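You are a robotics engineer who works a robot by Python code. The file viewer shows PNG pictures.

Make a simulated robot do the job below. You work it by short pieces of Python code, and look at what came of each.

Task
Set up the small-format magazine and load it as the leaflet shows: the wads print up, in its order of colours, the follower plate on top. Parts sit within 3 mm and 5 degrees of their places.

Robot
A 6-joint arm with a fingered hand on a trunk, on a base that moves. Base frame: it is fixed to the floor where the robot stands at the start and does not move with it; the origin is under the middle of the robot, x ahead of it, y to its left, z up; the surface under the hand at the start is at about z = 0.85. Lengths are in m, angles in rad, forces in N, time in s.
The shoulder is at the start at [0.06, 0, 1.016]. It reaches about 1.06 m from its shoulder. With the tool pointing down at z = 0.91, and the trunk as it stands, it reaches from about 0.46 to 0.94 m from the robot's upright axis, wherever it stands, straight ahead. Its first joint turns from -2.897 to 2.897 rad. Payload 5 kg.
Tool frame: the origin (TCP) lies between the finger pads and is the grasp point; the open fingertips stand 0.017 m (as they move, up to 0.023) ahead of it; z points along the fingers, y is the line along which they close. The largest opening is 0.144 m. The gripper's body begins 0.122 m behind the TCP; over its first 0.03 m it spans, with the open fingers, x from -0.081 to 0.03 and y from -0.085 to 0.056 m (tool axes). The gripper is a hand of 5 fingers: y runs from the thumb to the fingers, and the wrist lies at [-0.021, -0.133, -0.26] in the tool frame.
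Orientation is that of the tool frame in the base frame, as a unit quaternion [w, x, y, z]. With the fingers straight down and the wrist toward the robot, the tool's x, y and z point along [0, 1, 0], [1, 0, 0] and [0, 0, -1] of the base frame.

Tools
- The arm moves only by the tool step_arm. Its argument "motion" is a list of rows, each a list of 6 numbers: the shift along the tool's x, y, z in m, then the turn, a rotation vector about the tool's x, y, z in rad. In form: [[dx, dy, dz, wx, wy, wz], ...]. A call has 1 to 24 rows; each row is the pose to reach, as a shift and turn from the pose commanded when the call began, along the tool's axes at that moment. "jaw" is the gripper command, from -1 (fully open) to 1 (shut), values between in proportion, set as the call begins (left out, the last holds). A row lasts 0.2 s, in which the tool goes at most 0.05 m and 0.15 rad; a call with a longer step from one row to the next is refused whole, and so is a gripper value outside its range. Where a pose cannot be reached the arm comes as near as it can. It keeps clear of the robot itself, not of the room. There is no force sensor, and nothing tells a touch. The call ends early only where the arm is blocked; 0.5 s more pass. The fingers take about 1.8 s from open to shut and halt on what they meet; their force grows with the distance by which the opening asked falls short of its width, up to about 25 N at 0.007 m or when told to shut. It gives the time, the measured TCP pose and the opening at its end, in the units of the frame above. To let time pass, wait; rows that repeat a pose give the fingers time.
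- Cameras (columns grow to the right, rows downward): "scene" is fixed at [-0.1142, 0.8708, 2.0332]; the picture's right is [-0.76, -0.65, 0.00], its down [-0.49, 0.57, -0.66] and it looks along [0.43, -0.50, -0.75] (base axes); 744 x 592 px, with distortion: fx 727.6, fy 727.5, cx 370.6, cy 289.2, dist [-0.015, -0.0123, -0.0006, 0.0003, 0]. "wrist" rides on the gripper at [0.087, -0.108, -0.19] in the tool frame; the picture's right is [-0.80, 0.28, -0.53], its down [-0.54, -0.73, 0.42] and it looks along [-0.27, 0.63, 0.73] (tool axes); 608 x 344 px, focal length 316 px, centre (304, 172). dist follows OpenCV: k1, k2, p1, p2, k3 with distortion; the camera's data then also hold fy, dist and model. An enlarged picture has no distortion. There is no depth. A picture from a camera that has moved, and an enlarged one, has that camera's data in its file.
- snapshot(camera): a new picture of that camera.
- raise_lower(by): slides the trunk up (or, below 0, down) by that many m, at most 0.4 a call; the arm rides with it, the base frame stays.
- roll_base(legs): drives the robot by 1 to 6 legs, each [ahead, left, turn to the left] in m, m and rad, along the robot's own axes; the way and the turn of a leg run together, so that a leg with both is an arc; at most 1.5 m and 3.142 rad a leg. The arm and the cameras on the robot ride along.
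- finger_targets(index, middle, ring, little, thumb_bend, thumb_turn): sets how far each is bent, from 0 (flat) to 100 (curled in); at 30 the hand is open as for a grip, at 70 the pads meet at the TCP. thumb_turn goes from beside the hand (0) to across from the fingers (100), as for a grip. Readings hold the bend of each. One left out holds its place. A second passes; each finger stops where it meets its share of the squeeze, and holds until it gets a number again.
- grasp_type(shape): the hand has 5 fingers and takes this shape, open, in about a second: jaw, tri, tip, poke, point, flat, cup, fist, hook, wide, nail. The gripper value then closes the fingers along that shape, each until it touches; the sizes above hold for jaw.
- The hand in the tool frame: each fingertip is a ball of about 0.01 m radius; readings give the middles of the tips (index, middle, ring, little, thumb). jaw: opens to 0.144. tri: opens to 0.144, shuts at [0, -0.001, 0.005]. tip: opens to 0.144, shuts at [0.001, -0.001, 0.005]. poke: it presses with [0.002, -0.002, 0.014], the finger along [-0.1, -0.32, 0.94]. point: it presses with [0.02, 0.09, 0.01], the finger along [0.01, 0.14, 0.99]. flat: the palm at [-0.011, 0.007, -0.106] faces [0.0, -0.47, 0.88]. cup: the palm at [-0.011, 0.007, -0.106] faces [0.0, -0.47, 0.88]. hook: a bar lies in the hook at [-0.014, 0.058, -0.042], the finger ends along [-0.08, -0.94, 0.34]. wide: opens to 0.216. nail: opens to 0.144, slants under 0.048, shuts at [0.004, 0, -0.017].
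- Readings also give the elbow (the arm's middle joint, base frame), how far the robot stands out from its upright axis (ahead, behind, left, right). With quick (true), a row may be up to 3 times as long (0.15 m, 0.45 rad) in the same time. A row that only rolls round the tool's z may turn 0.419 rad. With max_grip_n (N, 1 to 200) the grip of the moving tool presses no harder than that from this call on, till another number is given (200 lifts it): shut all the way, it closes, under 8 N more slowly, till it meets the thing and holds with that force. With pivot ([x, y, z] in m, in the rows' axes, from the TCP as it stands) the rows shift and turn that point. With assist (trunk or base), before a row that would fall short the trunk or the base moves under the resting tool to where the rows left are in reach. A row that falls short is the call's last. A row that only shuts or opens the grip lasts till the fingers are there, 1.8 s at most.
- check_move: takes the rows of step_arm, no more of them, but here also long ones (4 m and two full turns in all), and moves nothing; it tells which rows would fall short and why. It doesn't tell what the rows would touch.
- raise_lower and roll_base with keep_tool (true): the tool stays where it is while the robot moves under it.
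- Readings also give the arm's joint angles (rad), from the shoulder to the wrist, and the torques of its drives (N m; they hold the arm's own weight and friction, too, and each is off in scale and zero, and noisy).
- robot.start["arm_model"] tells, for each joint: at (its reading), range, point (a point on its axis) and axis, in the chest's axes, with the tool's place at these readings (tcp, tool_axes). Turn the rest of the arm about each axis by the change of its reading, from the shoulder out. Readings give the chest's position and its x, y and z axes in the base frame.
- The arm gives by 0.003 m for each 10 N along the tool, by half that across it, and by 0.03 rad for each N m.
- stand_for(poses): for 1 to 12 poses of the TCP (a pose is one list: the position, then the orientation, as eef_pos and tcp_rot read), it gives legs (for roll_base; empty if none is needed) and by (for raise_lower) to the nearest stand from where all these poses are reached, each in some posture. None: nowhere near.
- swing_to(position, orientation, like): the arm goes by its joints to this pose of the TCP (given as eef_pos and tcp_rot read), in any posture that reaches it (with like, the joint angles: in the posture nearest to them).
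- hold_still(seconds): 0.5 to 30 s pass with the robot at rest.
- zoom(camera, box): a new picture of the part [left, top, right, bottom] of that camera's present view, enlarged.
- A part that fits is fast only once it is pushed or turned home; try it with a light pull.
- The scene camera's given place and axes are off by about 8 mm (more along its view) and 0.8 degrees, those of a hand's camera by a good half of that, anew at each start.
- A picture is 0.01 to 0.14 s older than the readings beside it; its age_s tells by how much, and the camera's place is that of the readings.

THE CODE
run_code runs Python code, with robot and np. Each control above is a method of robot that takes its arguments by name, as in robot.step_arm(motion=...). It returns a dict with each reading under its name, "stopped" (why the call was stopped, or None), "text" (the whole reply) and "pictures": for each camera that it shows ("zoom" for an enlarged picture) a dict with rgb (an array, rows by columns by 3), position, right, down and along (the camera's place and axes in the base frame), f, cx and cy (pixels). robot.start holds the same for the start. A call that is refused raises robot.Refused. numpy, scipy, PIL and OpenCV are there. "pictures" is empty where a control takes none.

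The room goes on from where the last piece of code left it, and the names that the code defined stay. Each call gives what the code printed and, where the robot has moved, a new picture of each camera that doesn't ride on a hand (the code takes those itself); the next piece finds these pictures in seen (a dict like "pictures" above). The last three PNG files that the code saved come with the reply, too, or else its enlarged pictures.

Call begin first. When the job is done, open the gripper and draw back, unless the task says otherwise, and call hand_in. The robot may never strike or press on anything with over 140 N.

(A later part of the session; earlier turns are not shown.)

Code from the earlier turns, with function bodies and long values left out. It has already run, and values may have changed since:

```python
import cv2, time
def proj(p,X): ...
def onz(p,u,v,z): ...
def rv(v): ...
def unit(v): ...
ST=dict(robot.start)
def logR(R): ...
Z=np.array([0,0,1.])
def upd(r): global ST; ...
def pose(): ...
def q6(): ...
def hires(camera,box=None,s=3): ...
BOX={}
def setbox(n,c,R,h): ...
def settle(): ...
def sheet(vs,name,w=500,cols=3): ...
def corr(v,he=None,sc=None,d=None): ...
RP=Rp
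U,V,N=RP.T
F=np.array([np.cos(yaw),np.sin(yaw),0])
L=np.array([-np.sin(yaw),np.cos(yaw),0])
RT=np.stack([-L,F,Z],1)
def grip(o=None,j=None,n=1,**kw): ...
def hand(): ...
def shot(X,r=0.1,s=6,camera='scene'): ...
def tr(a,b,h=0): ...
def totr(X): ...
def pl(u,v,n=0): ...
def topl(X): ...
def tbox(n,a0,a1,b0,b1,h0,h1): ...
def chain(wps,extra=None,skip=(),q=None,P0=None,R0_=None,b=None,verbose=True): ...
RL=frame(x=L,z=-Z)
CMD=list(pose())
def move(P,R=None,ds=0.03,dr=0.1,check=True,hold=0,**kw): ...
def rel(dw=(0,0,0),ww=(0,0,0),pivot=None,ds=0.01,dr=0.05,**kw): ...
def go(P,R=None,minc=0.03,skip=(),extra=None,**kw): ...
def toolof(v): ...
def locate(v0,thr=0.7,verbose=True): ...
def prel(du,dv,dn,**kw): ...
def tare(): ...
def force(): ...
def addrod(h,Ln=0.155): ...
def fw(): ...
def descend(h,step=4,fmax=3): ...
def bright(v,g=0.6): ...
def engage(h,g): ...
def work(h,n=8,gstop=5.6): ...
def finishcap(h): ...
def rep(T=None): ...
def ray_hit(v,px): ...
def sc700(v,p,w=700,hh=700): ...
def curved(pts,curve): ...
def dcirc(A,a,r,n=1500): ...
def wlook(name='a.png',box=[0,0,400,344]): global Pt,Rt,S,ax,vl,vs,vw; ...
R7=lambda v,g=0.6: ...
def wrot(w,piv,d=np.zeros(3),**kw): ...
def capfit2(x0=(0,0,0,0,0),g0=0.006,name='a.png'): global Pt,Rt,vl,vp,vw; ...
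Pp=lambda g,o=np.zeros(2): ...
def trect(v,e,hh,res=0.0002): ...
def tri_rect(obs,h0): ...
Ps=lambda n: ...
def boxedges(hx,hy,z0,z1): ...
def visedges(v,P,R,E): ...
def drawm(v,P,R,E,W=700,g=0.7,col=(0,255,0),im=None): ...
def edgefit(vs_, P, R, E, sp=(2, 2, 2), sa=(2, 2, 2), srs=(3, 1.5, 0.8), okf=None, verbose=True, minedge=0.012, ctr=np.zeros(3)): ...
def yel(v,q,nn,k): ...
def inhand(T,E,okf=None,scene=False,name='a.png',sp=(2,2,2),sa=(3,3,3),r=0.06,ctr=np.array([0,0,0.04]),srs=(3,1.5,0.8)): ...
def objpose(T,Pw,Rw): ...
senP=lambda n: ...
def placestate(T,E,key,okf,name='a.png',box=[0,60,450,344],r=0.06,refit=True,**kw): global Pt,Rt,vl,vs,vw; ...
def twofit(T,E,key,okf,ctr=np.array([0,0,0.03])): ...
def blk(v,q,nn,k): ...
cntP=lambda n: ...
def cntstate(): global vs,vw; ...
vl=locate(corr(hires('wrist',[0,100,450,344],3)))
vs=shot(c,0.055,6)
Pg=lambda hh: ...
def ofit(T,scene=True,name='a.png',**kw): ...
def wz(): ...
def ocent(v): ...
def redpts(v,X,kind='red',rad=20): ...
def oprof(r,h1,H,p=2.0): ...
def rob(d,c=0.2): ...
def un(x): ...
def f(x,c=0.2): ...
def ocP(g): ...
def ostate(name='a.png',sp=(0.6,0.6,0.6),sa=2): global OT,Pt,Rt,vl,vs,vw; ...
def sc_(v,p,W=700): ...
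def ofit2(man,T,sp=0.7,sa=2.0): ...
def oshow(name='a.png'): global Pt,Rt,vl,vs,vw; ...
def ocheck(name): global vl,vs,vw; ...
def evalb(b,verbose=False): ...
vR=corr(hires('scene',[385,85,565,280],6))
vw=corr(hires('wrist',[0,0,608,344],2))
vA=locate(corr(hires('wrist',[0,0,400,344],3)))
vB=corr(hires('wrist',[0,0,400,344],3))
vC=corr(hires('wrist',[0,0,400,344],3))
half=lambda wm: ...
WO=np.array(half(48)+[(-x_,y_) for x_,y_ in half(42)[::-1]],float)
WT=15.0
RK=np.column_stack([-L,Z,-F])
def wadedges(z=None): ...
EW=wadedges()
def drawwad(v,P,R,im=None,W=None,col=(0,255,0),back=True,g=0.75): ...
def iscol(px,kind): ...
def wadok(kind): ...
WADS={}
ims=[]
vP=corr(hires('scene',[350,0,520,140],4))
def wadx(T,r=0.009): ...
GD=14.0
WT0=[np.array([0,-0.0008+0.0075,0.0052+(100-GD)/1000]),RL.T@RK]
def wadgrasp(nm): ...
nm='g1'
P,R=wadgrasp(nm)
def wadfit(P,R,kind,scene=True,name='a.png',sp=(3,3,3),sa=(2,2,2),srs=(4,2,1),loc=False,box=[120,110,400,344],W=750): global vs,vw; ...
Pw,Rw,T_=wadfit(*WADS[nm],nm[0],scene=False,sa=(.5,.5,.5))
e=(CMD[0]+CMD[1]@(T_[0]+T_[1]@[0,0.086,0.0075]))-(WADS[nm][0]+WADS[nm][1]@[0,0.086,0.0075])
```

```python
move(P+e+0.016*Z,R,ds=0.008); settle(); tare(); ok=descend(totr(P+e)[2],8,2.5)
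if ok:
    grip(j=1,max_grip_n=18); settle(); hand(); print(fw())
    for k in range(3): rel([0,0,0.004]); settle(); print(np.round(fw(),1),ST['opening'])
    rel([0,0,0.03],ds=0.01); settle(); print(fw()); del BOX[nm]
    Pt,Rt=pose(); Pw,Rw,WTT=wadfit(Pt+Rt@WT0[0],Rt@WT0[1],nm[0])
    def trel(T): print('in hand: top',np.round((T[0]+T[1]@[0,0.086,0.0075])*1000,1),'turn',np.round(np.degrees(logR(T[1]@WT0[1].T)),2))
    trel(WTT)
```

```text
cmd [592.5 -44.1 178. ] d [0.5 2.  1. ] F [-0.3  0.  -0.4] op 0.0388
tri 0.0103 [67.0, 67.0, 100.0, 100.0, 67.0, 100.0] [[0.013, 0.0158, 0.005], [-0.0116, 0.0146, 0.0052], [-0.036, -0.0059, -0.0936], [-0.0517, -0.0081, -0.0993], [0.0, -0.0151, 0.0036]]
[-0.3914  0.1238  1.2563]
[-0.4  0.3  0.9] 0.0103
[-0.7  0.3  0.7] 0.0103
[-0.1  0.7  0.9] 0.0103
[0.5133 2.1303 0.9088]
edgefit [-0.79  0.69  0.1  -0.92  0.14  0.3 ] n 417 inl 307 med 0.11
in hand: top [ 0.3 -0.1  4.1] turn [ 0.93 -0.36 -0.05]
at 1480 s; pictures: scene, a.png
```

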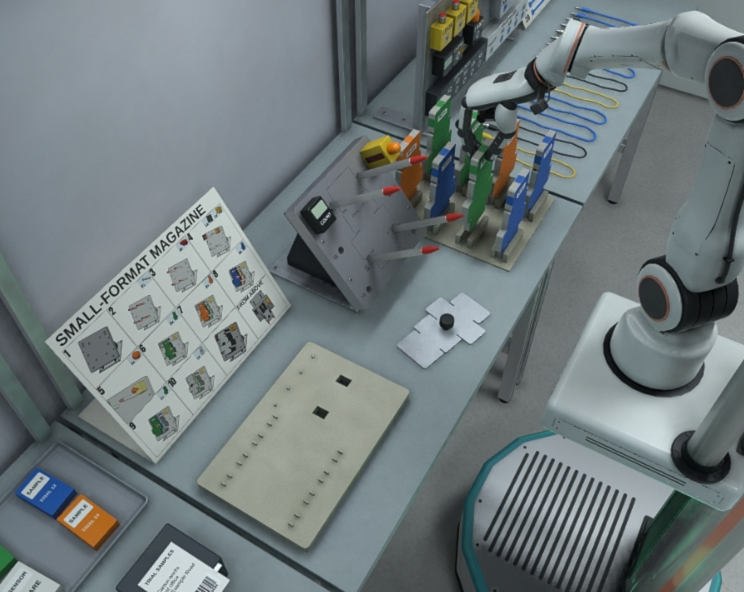

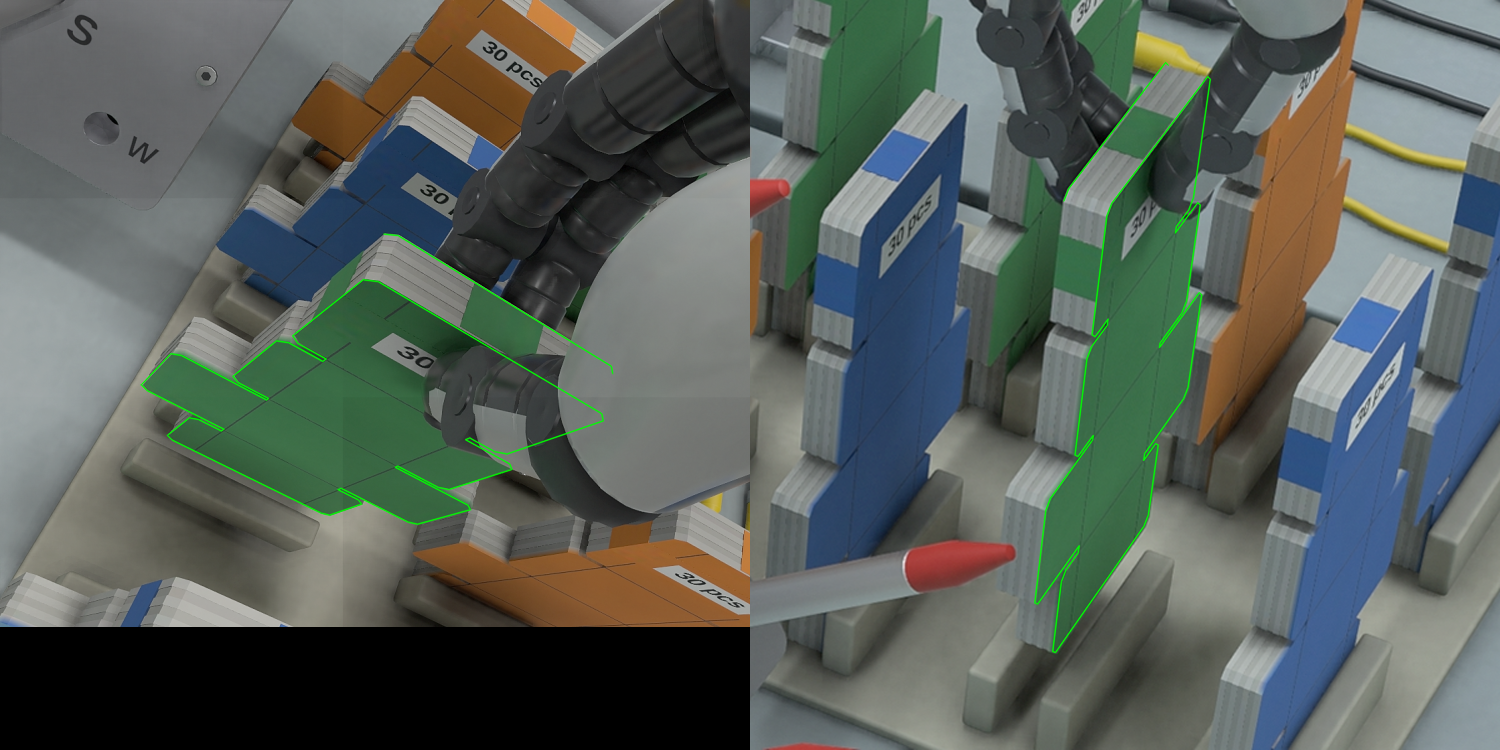

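```python
def wadpose(nb,phi=9,dv=5,du=0):
    Rw=rv(U*np.radians(phi))@RP; Q=RP.T@Rw
    n=nb-(Q@[0,-100,0])[2]; v=-67+dv-(Q@[0,-57,15])[1]
    return pl(0.1+du,v,n),Rw
def toolfor(*a,**k): return objpose(WTT,*wadpose(*a,**k))
for h_ in ('ul','ur','ll','lr'): addrod(h_,0.182)
xw=wadx(WTT); Pl=tr(*totr(CMD[0])[:2],405)
W1=toolfor(240,15,45,140); W2=toolfor(205,9,8)
print(np.round(totr(W1[0])),np.round(totr(W2[0])))
chain([(Pl,CMD[1]),W1,W2],extra=xw)
chain([(Pl,CMD[1]),W1,W2,toolfor(100,9,5),toolfor(2,9,0)],verbose=True)
upd(robot.hold_still(seconds=4)); Pt,Rt=pose(); Pw,Rw,WTT=wadfit(Pt+Rt@WTT[0],Rt@WTT[1],nm[0]); trel(WTT)
```

```text
[507. -51. 437.] [367. -30. 376.]
   [ 0.7  -0.1   1.76  0.15  1.19 -1.19] {'s': 0.173, 'j2': -0.1, 'c': (0.011, 'o2')}
   [ 0.42  0.04  1.46 -0.41  1.69 -0.93] {'s': 0.157, 'j2': -0.1, 'c': (0.05, 'b2')}
   [ 0.1   0.06  1.57 -0.46  1.62 -0.57] {'s': 0.159, 'j2': 0.03, 'c': (0.024, 'rod_lr')}
   [ 0.7  -0.1   1.76  0.15  1.19 -1.19] {'s': 0.173, 'j2': -0.1, 'c': (0.061, 'b1')}
   [ 0.42  0.04  1.46 -0.41  1.69 -0.93] {'s': 0.157, 'j2': -0.1, 'c': (0.122, 'rod_ur')}
   [ 0.1   0.06  1.57 -0.46  1.62 -0.57] {'s': 0.159, 'j2': 0.03, 'c': (0.045, 'rod_ul')}
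   [ 0.08  0.3   1.44 -0.41  1.48 -0.51] {'s': 0.157, 'j2': 0.08, 'c': (0.022, 'rod_ul')}
   [ 0.07  0.55  1.23 -0.39  1.42 -0.48] {'s': 0.134, 'j2': 0.32, 'c': (0.001, 'plate')}
edgefit [-0.35 -1.02  0.24 -0.04 -0.11 -0.07] n 416 inl 299 med 0.08
in hand: top [0.  0.3 4.8] turn [ 0.99 -0.35  0.14]
at 1484 s; pictures: scene, a.png
```

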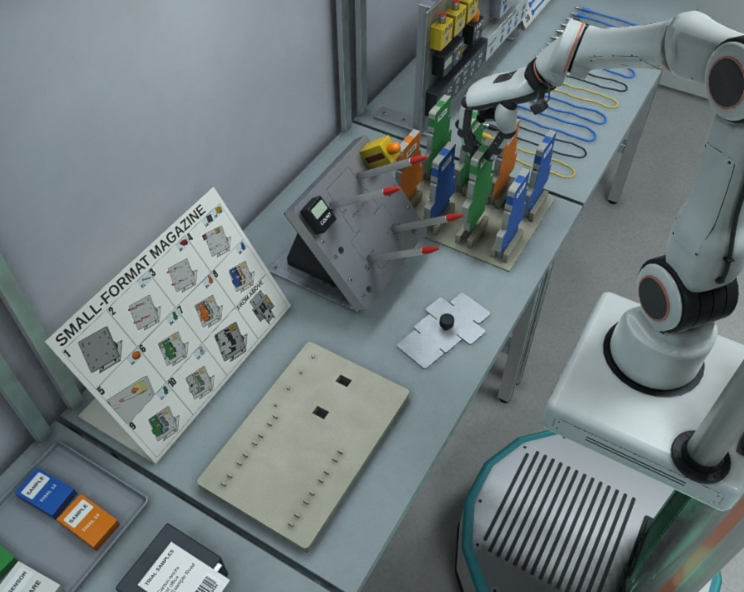

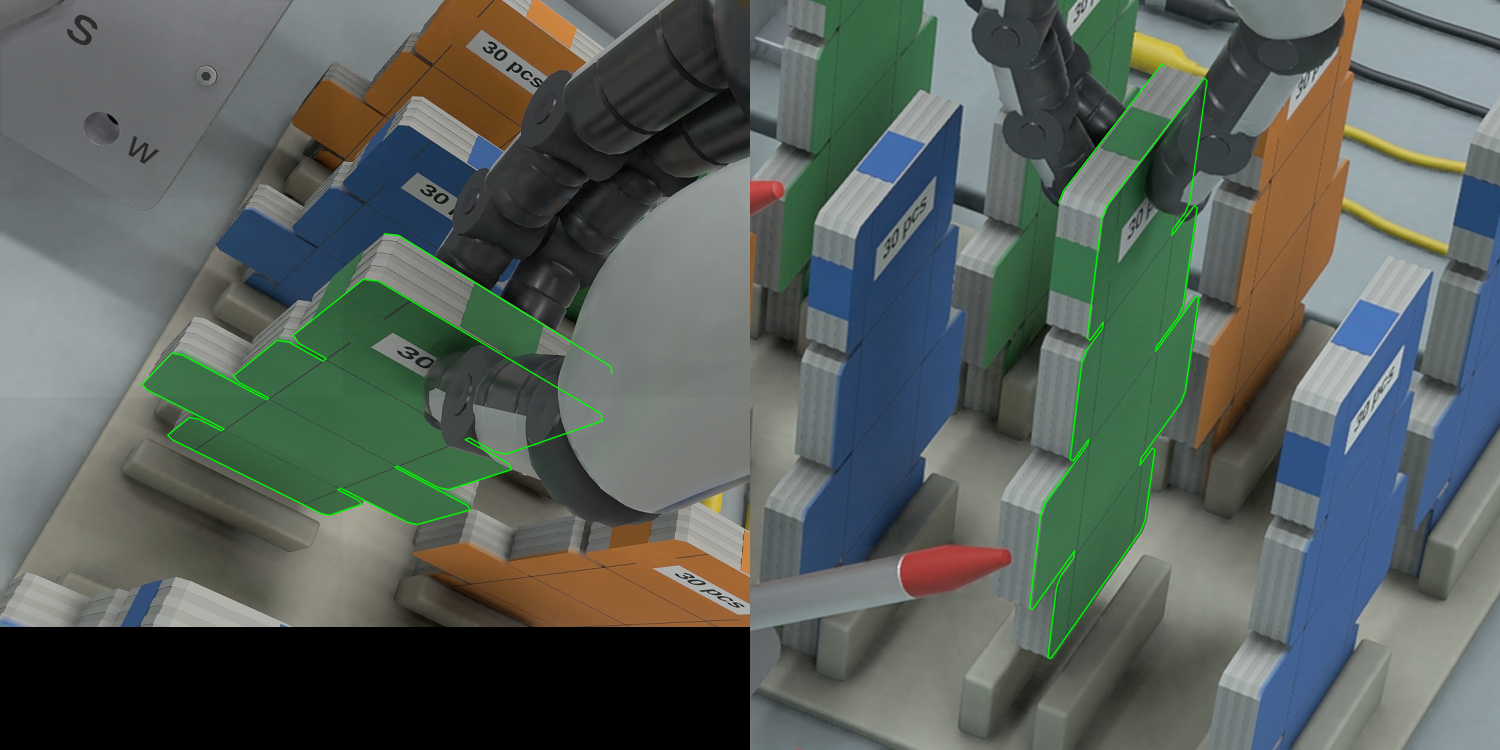

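```python
move(Pl,ds=0.025); go(*W1,extra=xw,ds=0.025,dr=0.06,minc=0.02); go(*W2,extra=xw,ds=0.02,dr=0.05,minc=0.015); settle()
def wadstate(name='a.png',scene=True):
    global WTT,Pw,Rw,vl
    Pt,Rt=pose(); Pw,Rw,WTT=wadfit(Pt+Rt@WTT[0],Rt@WTT[1],nm[0],scene=scene,loc=True,box=[0,60,400,344],name=name)
    p=lambda x,y,z:np.round(topl(Pw+Rw@np.array([x,y,z])/1000),1)
    print('top',p(0,70,0),'wingL',p(-49,-57,15),'wingR',p(49,-57,15),'bottom',p(0,-100,0),'turn',np.round(np.degrees(RP.T@logR(Rw@RP.T)),2)); trel(WTT)
wadstate(); print(q6())
```

```text
edgefit [ 0.19 -0.35  0.33  2.32 -0.03  0.53] n 411 inl 316 med 0.09
top [  0.2  67.4 229.9] wingL [-47.7 -60.4 219.4] wingR [ 50.3 -59.6 219.5] bottom [  1.7 -99.2 196.2] turn [11.45  0.    0.49]
in hand: top [-0.7  0.5  5.2] turn [-1.51 -0.93  0.18]
[ 0.096  0.047  1.59  -0.456  1.609 -0.576]
at 1492 s; pictures: scene, a.png
```

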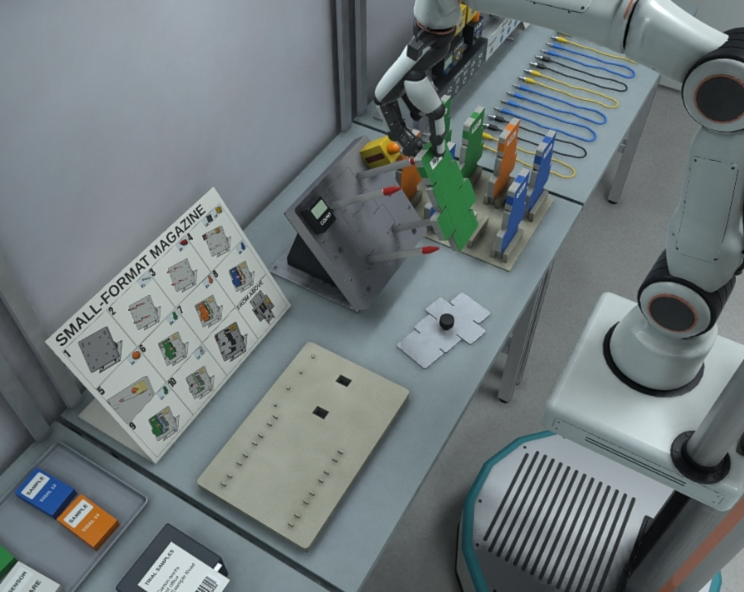

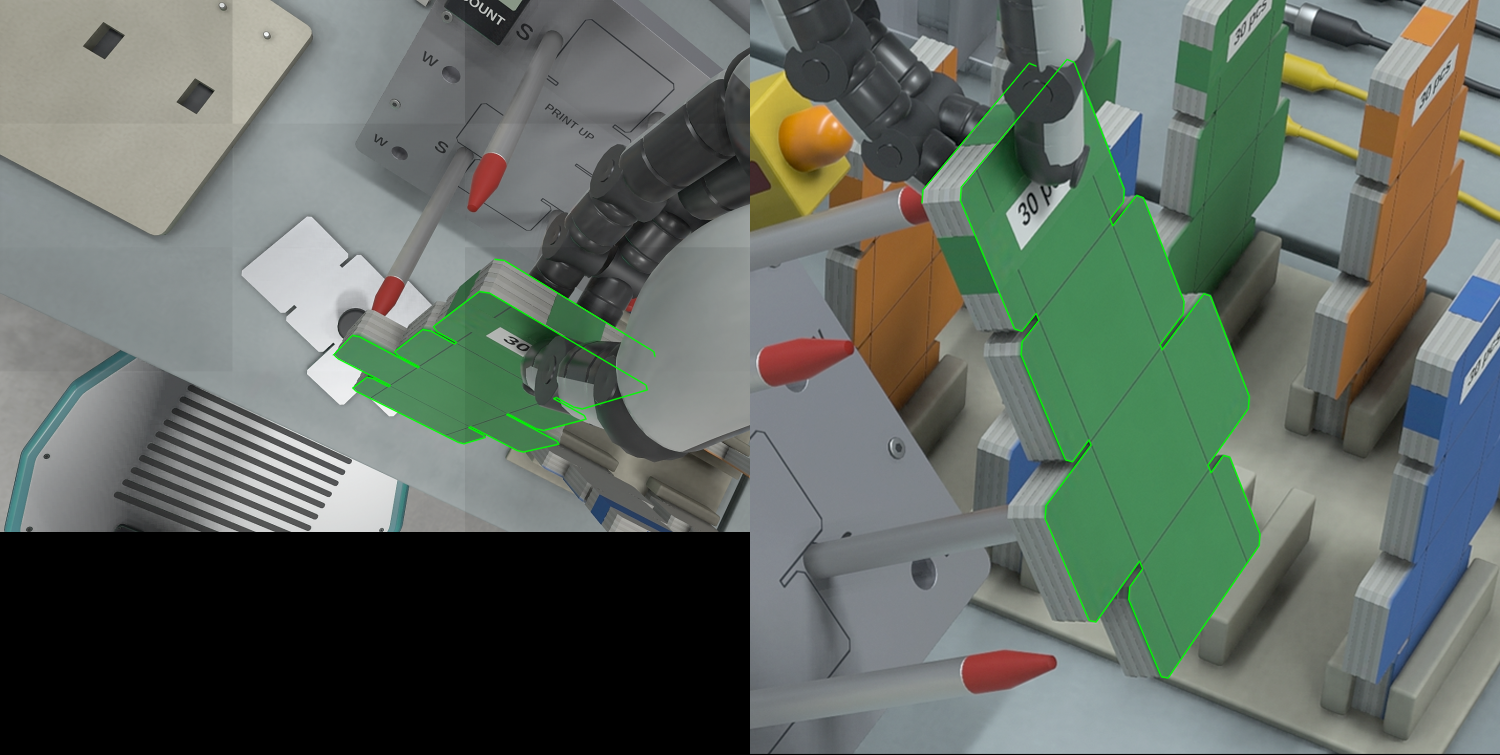

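```python
def wadto(*a,ds=0.012,**k):
    global Pw,Rw
    Pd,Rd=wadpose(*a,**k); Q=Rd@Rw.T; r=move(Pd+Q@(CMD[0]-Pw),Q@CMD[1],ds=ds,dr=0.03); Pw,Rw=Pd,Rd; settle()
wadto(195,9,4); tare(); wadto(130,9,4); print(force()); wadstate('b.png'); wadto(130,9,4); wadto(70,9,4); print(force()); wadto(30,9,4); print(force()); wadstate(); print(q6())
```

```text
[0.4719 1.898  3.3493]
edgefit [-1.32 -0.1   0.65  0.54  0.13  0.02] n 401 inl 337 med 0.06
top [ -0.7  65.6 155.9] wingL [-49.7 -62.1 149.4] wingR [ 48.3 -62.2 149.6] bottom [  -0.7 -102.1  127.5] turn [ 9.6  -0.13 -0.  ]
in hand: top [-0.7  0.5  5.2] turn [-2.06 -1.03  0.03]
[0.5719 3.2486 5.9539]
[0.3463 4.0372 6.9957]
edgefit [ 0.13 -0.02  1.24  0.94  1.09 -0.52] n 348 inl 297 med 0.03
top [ 0.1 64.1 56.5] wingL [-49.2 -63.5  50.6] wingR [ 48.8 -63.6  48. ] bottom [  -0.8 -103.3   27.1] turn [ 9.96  1.48 -0.17]
in hand: top [-0.9  0.3  5.1] turn [-3.05 -0.68 -1.05]
[ 0.079  0.51   1.243 -0.421  1.527 -0.525]
at 1500 s; pictures: scene, b.png, a.png
```

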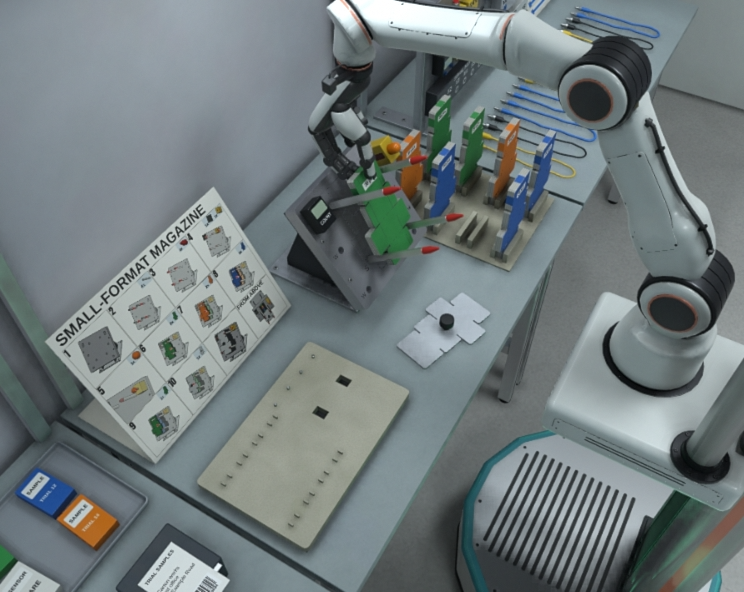

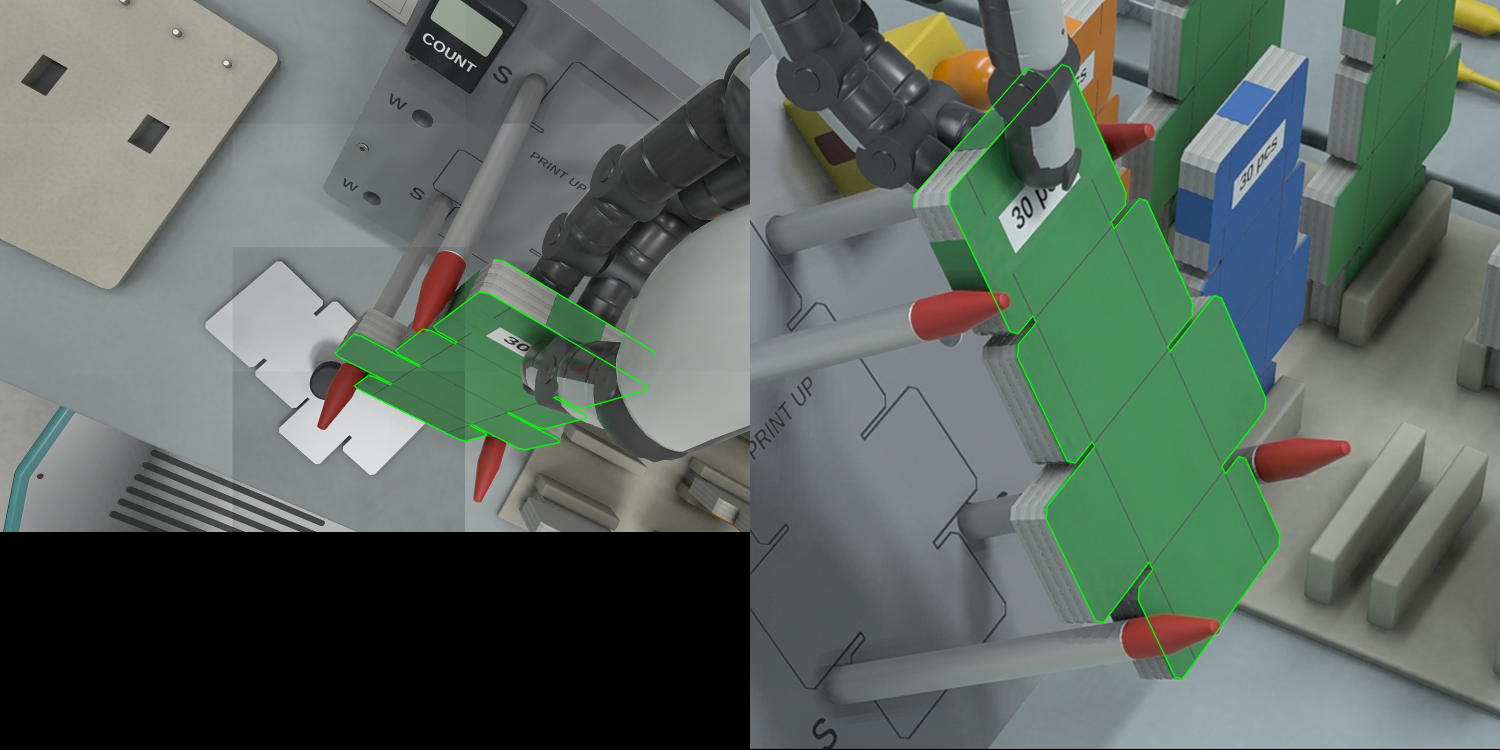

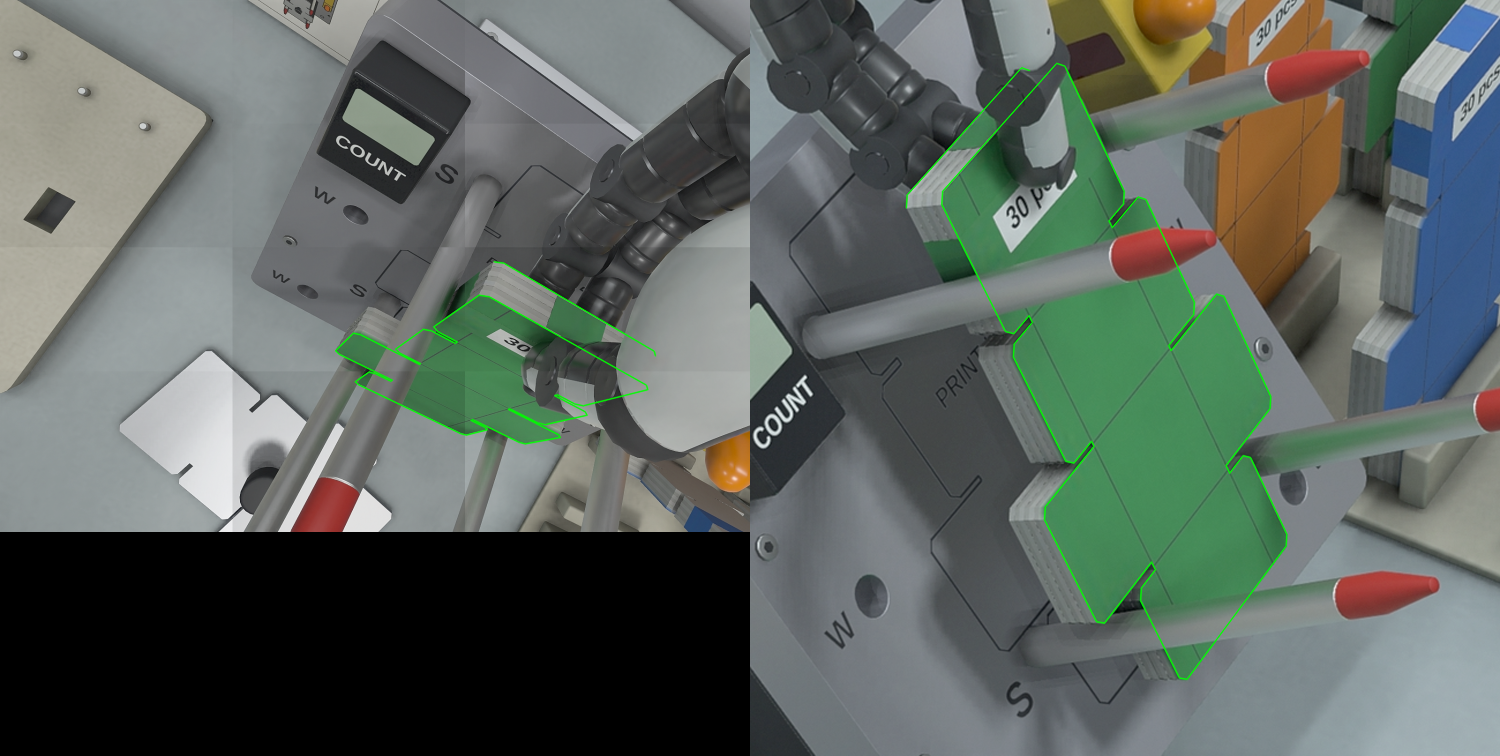

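```python
wadto(20,9.5,3); tare()
for nb in (15,10,6,3,1):
    wadto(nb,9.5,2.0); f_=force(); print(nb,np.round(f_,1))
    if f_[2]<-2: break
wadstate(); 
```

```text
15 [ 0.  -0.4 -1.3]
10 [-0.7 -0.6 -8. ]
edgefit [-0.73 -0.95  1.72  2.1  -2.64 -0.05] n 346 inl 303 med 0.02
top [ 0.8 63.9 40.9] wingL [-48.7 -63.   26.8] wingR [ 49.1 -64.   32.5] bottom [   1.1 -102.5    6.2] turn [11.79 -3.33 -0.23]
in hand: top [-0.7 -1.   5.2] turn [-5.15 -0.64  1.56]
at 1503 s; pictures: scene, a.png
```

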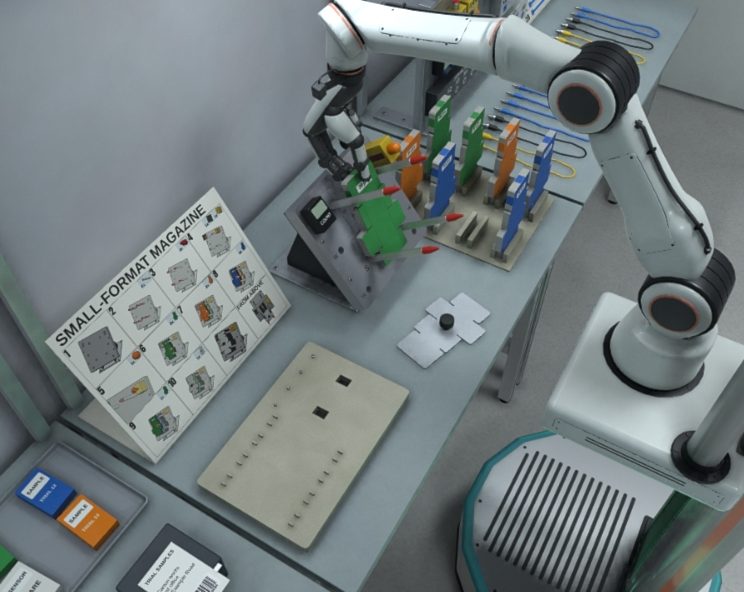

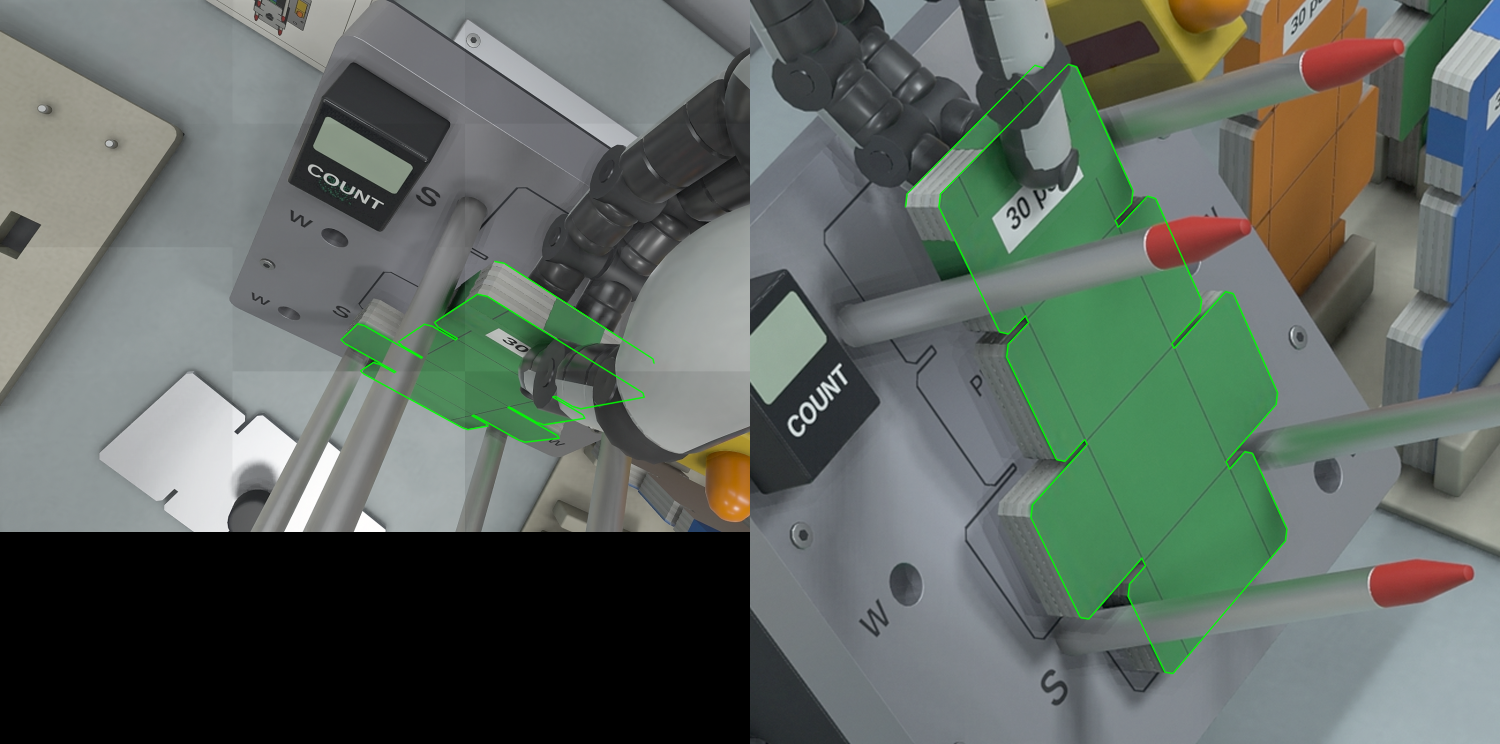

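```python
prel(0,0,4); settle(); print(force()); wadstate(None)
pin=CMD[0]+CMD[1]@[0,0,0.005]
vw_=np.mean([topl(Pw+Rw@np.array([x,-57,15])/1000)[1] for x in (-49,49)]); print(vw_)
wrot(U*np.radians(5),pin,dr=0.03); settle(); print(force()); grip(j=1,max_grip_n=10)
wadstate(None); vw_=np.mean([topl(Pw+Rw@np.array([x,-57,15])/1000)[1] for x in (-49,49)]); print(vw_)
prel(0,-67.3-vw_,0); settle(); print(force()); wadstate()
```

```text
[-0.8663 -1.5628 -1.6085]
edgefit [ 0.33  0.39  0.03 -0.61  1.89 -0.39] n 345 inl 294 med 0.03
top [ 0.5 64.1 42. ] wingL [-49.5 -62.9  31.1] wingR [ 48.5 -63.9  33.4] bottom [  -0.4 -102.7    9.3] turn [11.09 -1.37 -0.43]
in hand: top [-0.6 -0.6  5. ] turn [-4.6  -0.31 -0.23]
-63.41941374959082
[-0.1443  0.6045 -2.0558]
edgefit [-0.92 -2.11  0.63 -2.43  1.4  -0.46] n 345 inl 296 med 0.06
top [ 0.6 64.3 40.1] wingL [-49.5 -62.3  25.1] wingR [ 48.5 -63.1  24.5] bottom [  -1.  -101.     0.2] turn [13.6   0.29 -0.51]
in hand: top [-0.7  0.5  5.1] turn [-2.39 -0.02 -1.47]
-62.69184225477121
[-0.0747  0.3717 -2.8225]
edgefit [-0.38  0.04  0.41 -0.29  0.46 -0.3 ] n 339 inl 299 med 0.03
top [ 0.4 59.5 40.1] wingL [-50.1 -67.   25.6] wingR [ 47.9 -68.   24.4] bottom [  -1.8 -105.8    0.4] turn [13.53  0.62 -0.66]
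in hand: top [-0.8  0.5  5.2] turn [-2.32  0.17 -1.78]
at 1507 s; pictures: scene, a.png
```

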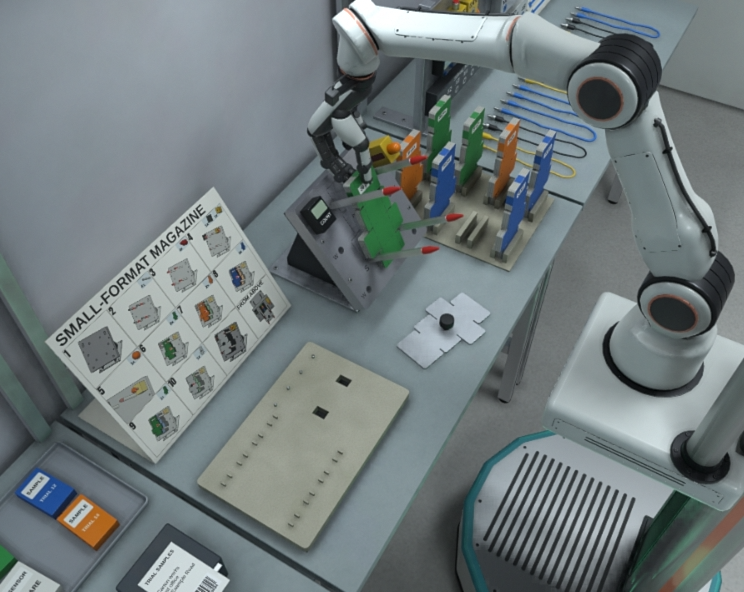

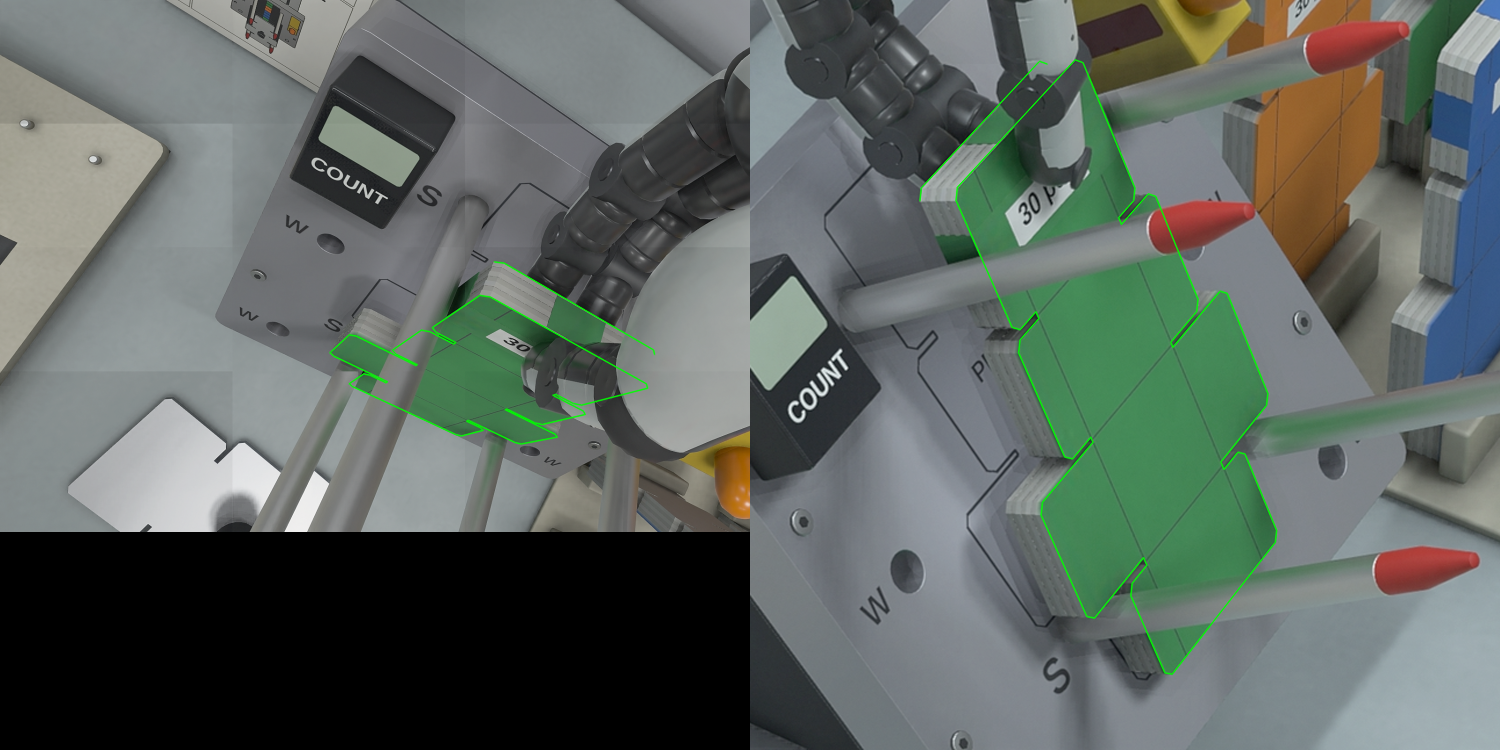

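```python
pin=CMD[0]+CMD[1]@[0,0,0.005]; wrot(N*np.radians(0.55),pin,d=-0.0003*U+0.0003*V); settle()
upd(robot.finger_targets(thumb_bend=56)); CMD[:]=CMD; settle(); hand()
def fingers(): P,R=pose(); return np.round([topl(P+R@np.array(t)) for t in np.array(ST['fingertips'])[[0,1,4]]],1)
print(fingers()); wadstate('b.png')
ball=CMD[0]+CMD[1]@[0,0.0175,0.005]; wrot(U*np.radians(8),ball,dr=0.03); settle(); tare()
for k in range(4):
    prel(0,1,-3); settle(); f_=force(); print(np.round(f_,1),fingers()[0])
    if f_[2]<-2.0: prel(0,0,3); break
```

```text
fingers 0.0407 [67.0, 67.0, 100.0, 100.0, 60.0, 100.0] [[0.0126, 0.0145, 0.0056], [-0.0132, 0.0167, 0.0062], [-0.036, -0.0059, -0.0936], [-0.0514, -0.0081, -0.1002], [-0.0037, -0.0381, 0.0032]]
[[-12.4  76.5  37. ]
 [ 13.4  76.1  35.4]
 [  2.5  68.3  89.4]]
edgefit [-2.   -1.48  2.09  0.46 -0.16  0.24] n 284 inl 248 med 0.02
top [-1.4 58.4 41.7] wingL [-50.6 -68.4  25.1] wingR [ 47.4 -68.5  25. ] bottom [  -1.6 -106.4   -0. ] turn [14.2   0.07 -0.07]
in hand: top [ 0.7 -1.1  7.1] turn [-2.77 -0.07 -1.46]
[ 0.1 -0.5  0.3] [-11.2  77.5  33.5]
[-0.1  0.3  0.4] [-11.4  76.3  29.7]
[-0.1  0.6 -1.7] [-12.   79.6  28.4]
[ 0.4  0.4 -3. ] [-11.4  81.1  25.6]
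at 1517 s; pictures: scene, b.png
```

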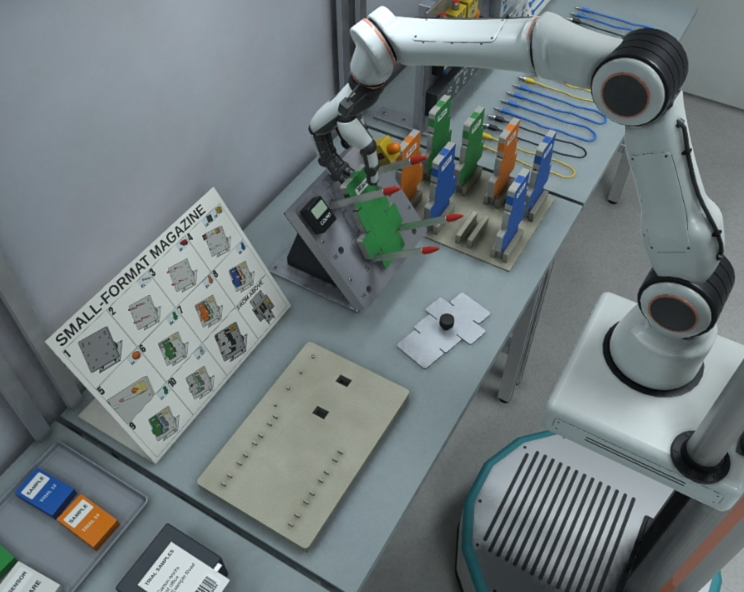

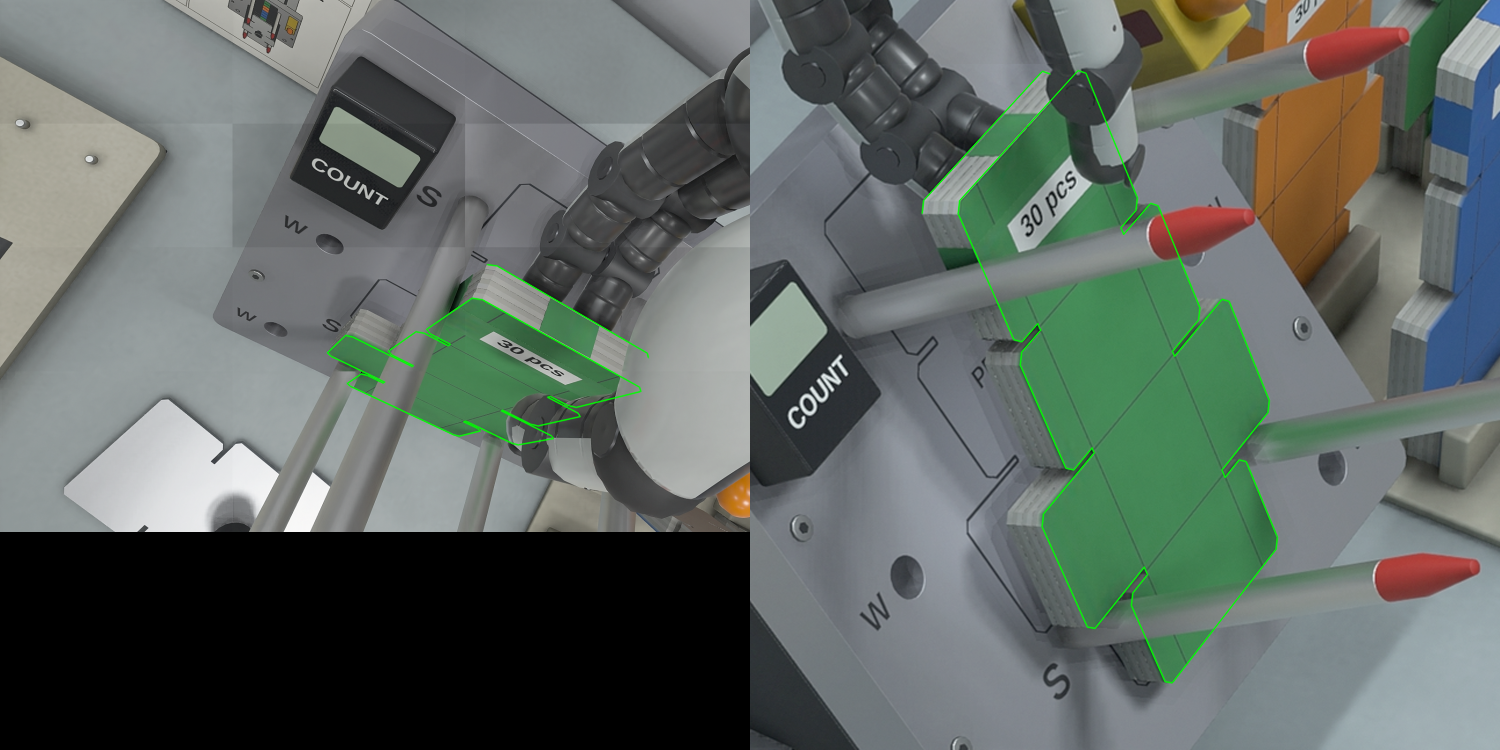

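```python
for k in range(7):
    prel(0,4.5,-1.6); settle(); f_=force(); print(np.round(f_,1),fingers()[0])
    if f_[2]<-2.5: prel(0,0,2)
    if k==1: v1=shot(pl(0,0,20),0.13,4)
prel(0,10,25); settle()
def stackfit(k,kind,name='a.png',P=None,sp=(3,3,5),srs=(5,2.5,1)):
    global Pw,Rw
    P=pl(0.1,-10.3-0.4*k,15*k) if P is None else P
    Pw,Rw,_=wadfit(P,RP,kind,loc=True,box=[0,60,400,344],name=name,sp=sp,srs=srs)
    p=lambda x,y,z:np.round(topl(Pw+Rw@np.array([x,y,z])/1000),1)
    print('centre',p(0,0,0),'top',p(0,100,0),'foot',p(0,-100,0),'turn',np.round(np.degrees(RP.T@logR(Rw@RP.T)),2))
stackfit(0,'g'); sheet([v1],'b.png',500,1)
```

```text
[-0.2  1.  -0.9] [-11.   84.9  25.8]
[-0.5  0.4 -2.1] [-11.1  89.   24.7]
[-0.1  0.4 -1.8] [-10.9  93.8  22.7]
[-0.8 -1.3 -0.7] [-10.4  98.4  20.6]
[0.  1.4 1. ] [-11.  102.3  19.1]
[-0.2  1.4  1.6] [-10.8 106.3  17.2]
[-0.1  1.   1.3] [-11.5 111.7  17.1]
edgefit [-1.4  -0.53 -0.09  0.06 -0.07 -0.01] n 369 inl 322 med 0.03
centre [ -1.3 -10.8  -0.2] top [-1.3 89.2 -0.1] foot [  -1.3 -110.8   -0.3] turn [ 0.06 -0.07 -0.01]
at 1526 s; pictures: scene, a.png, b.png
```

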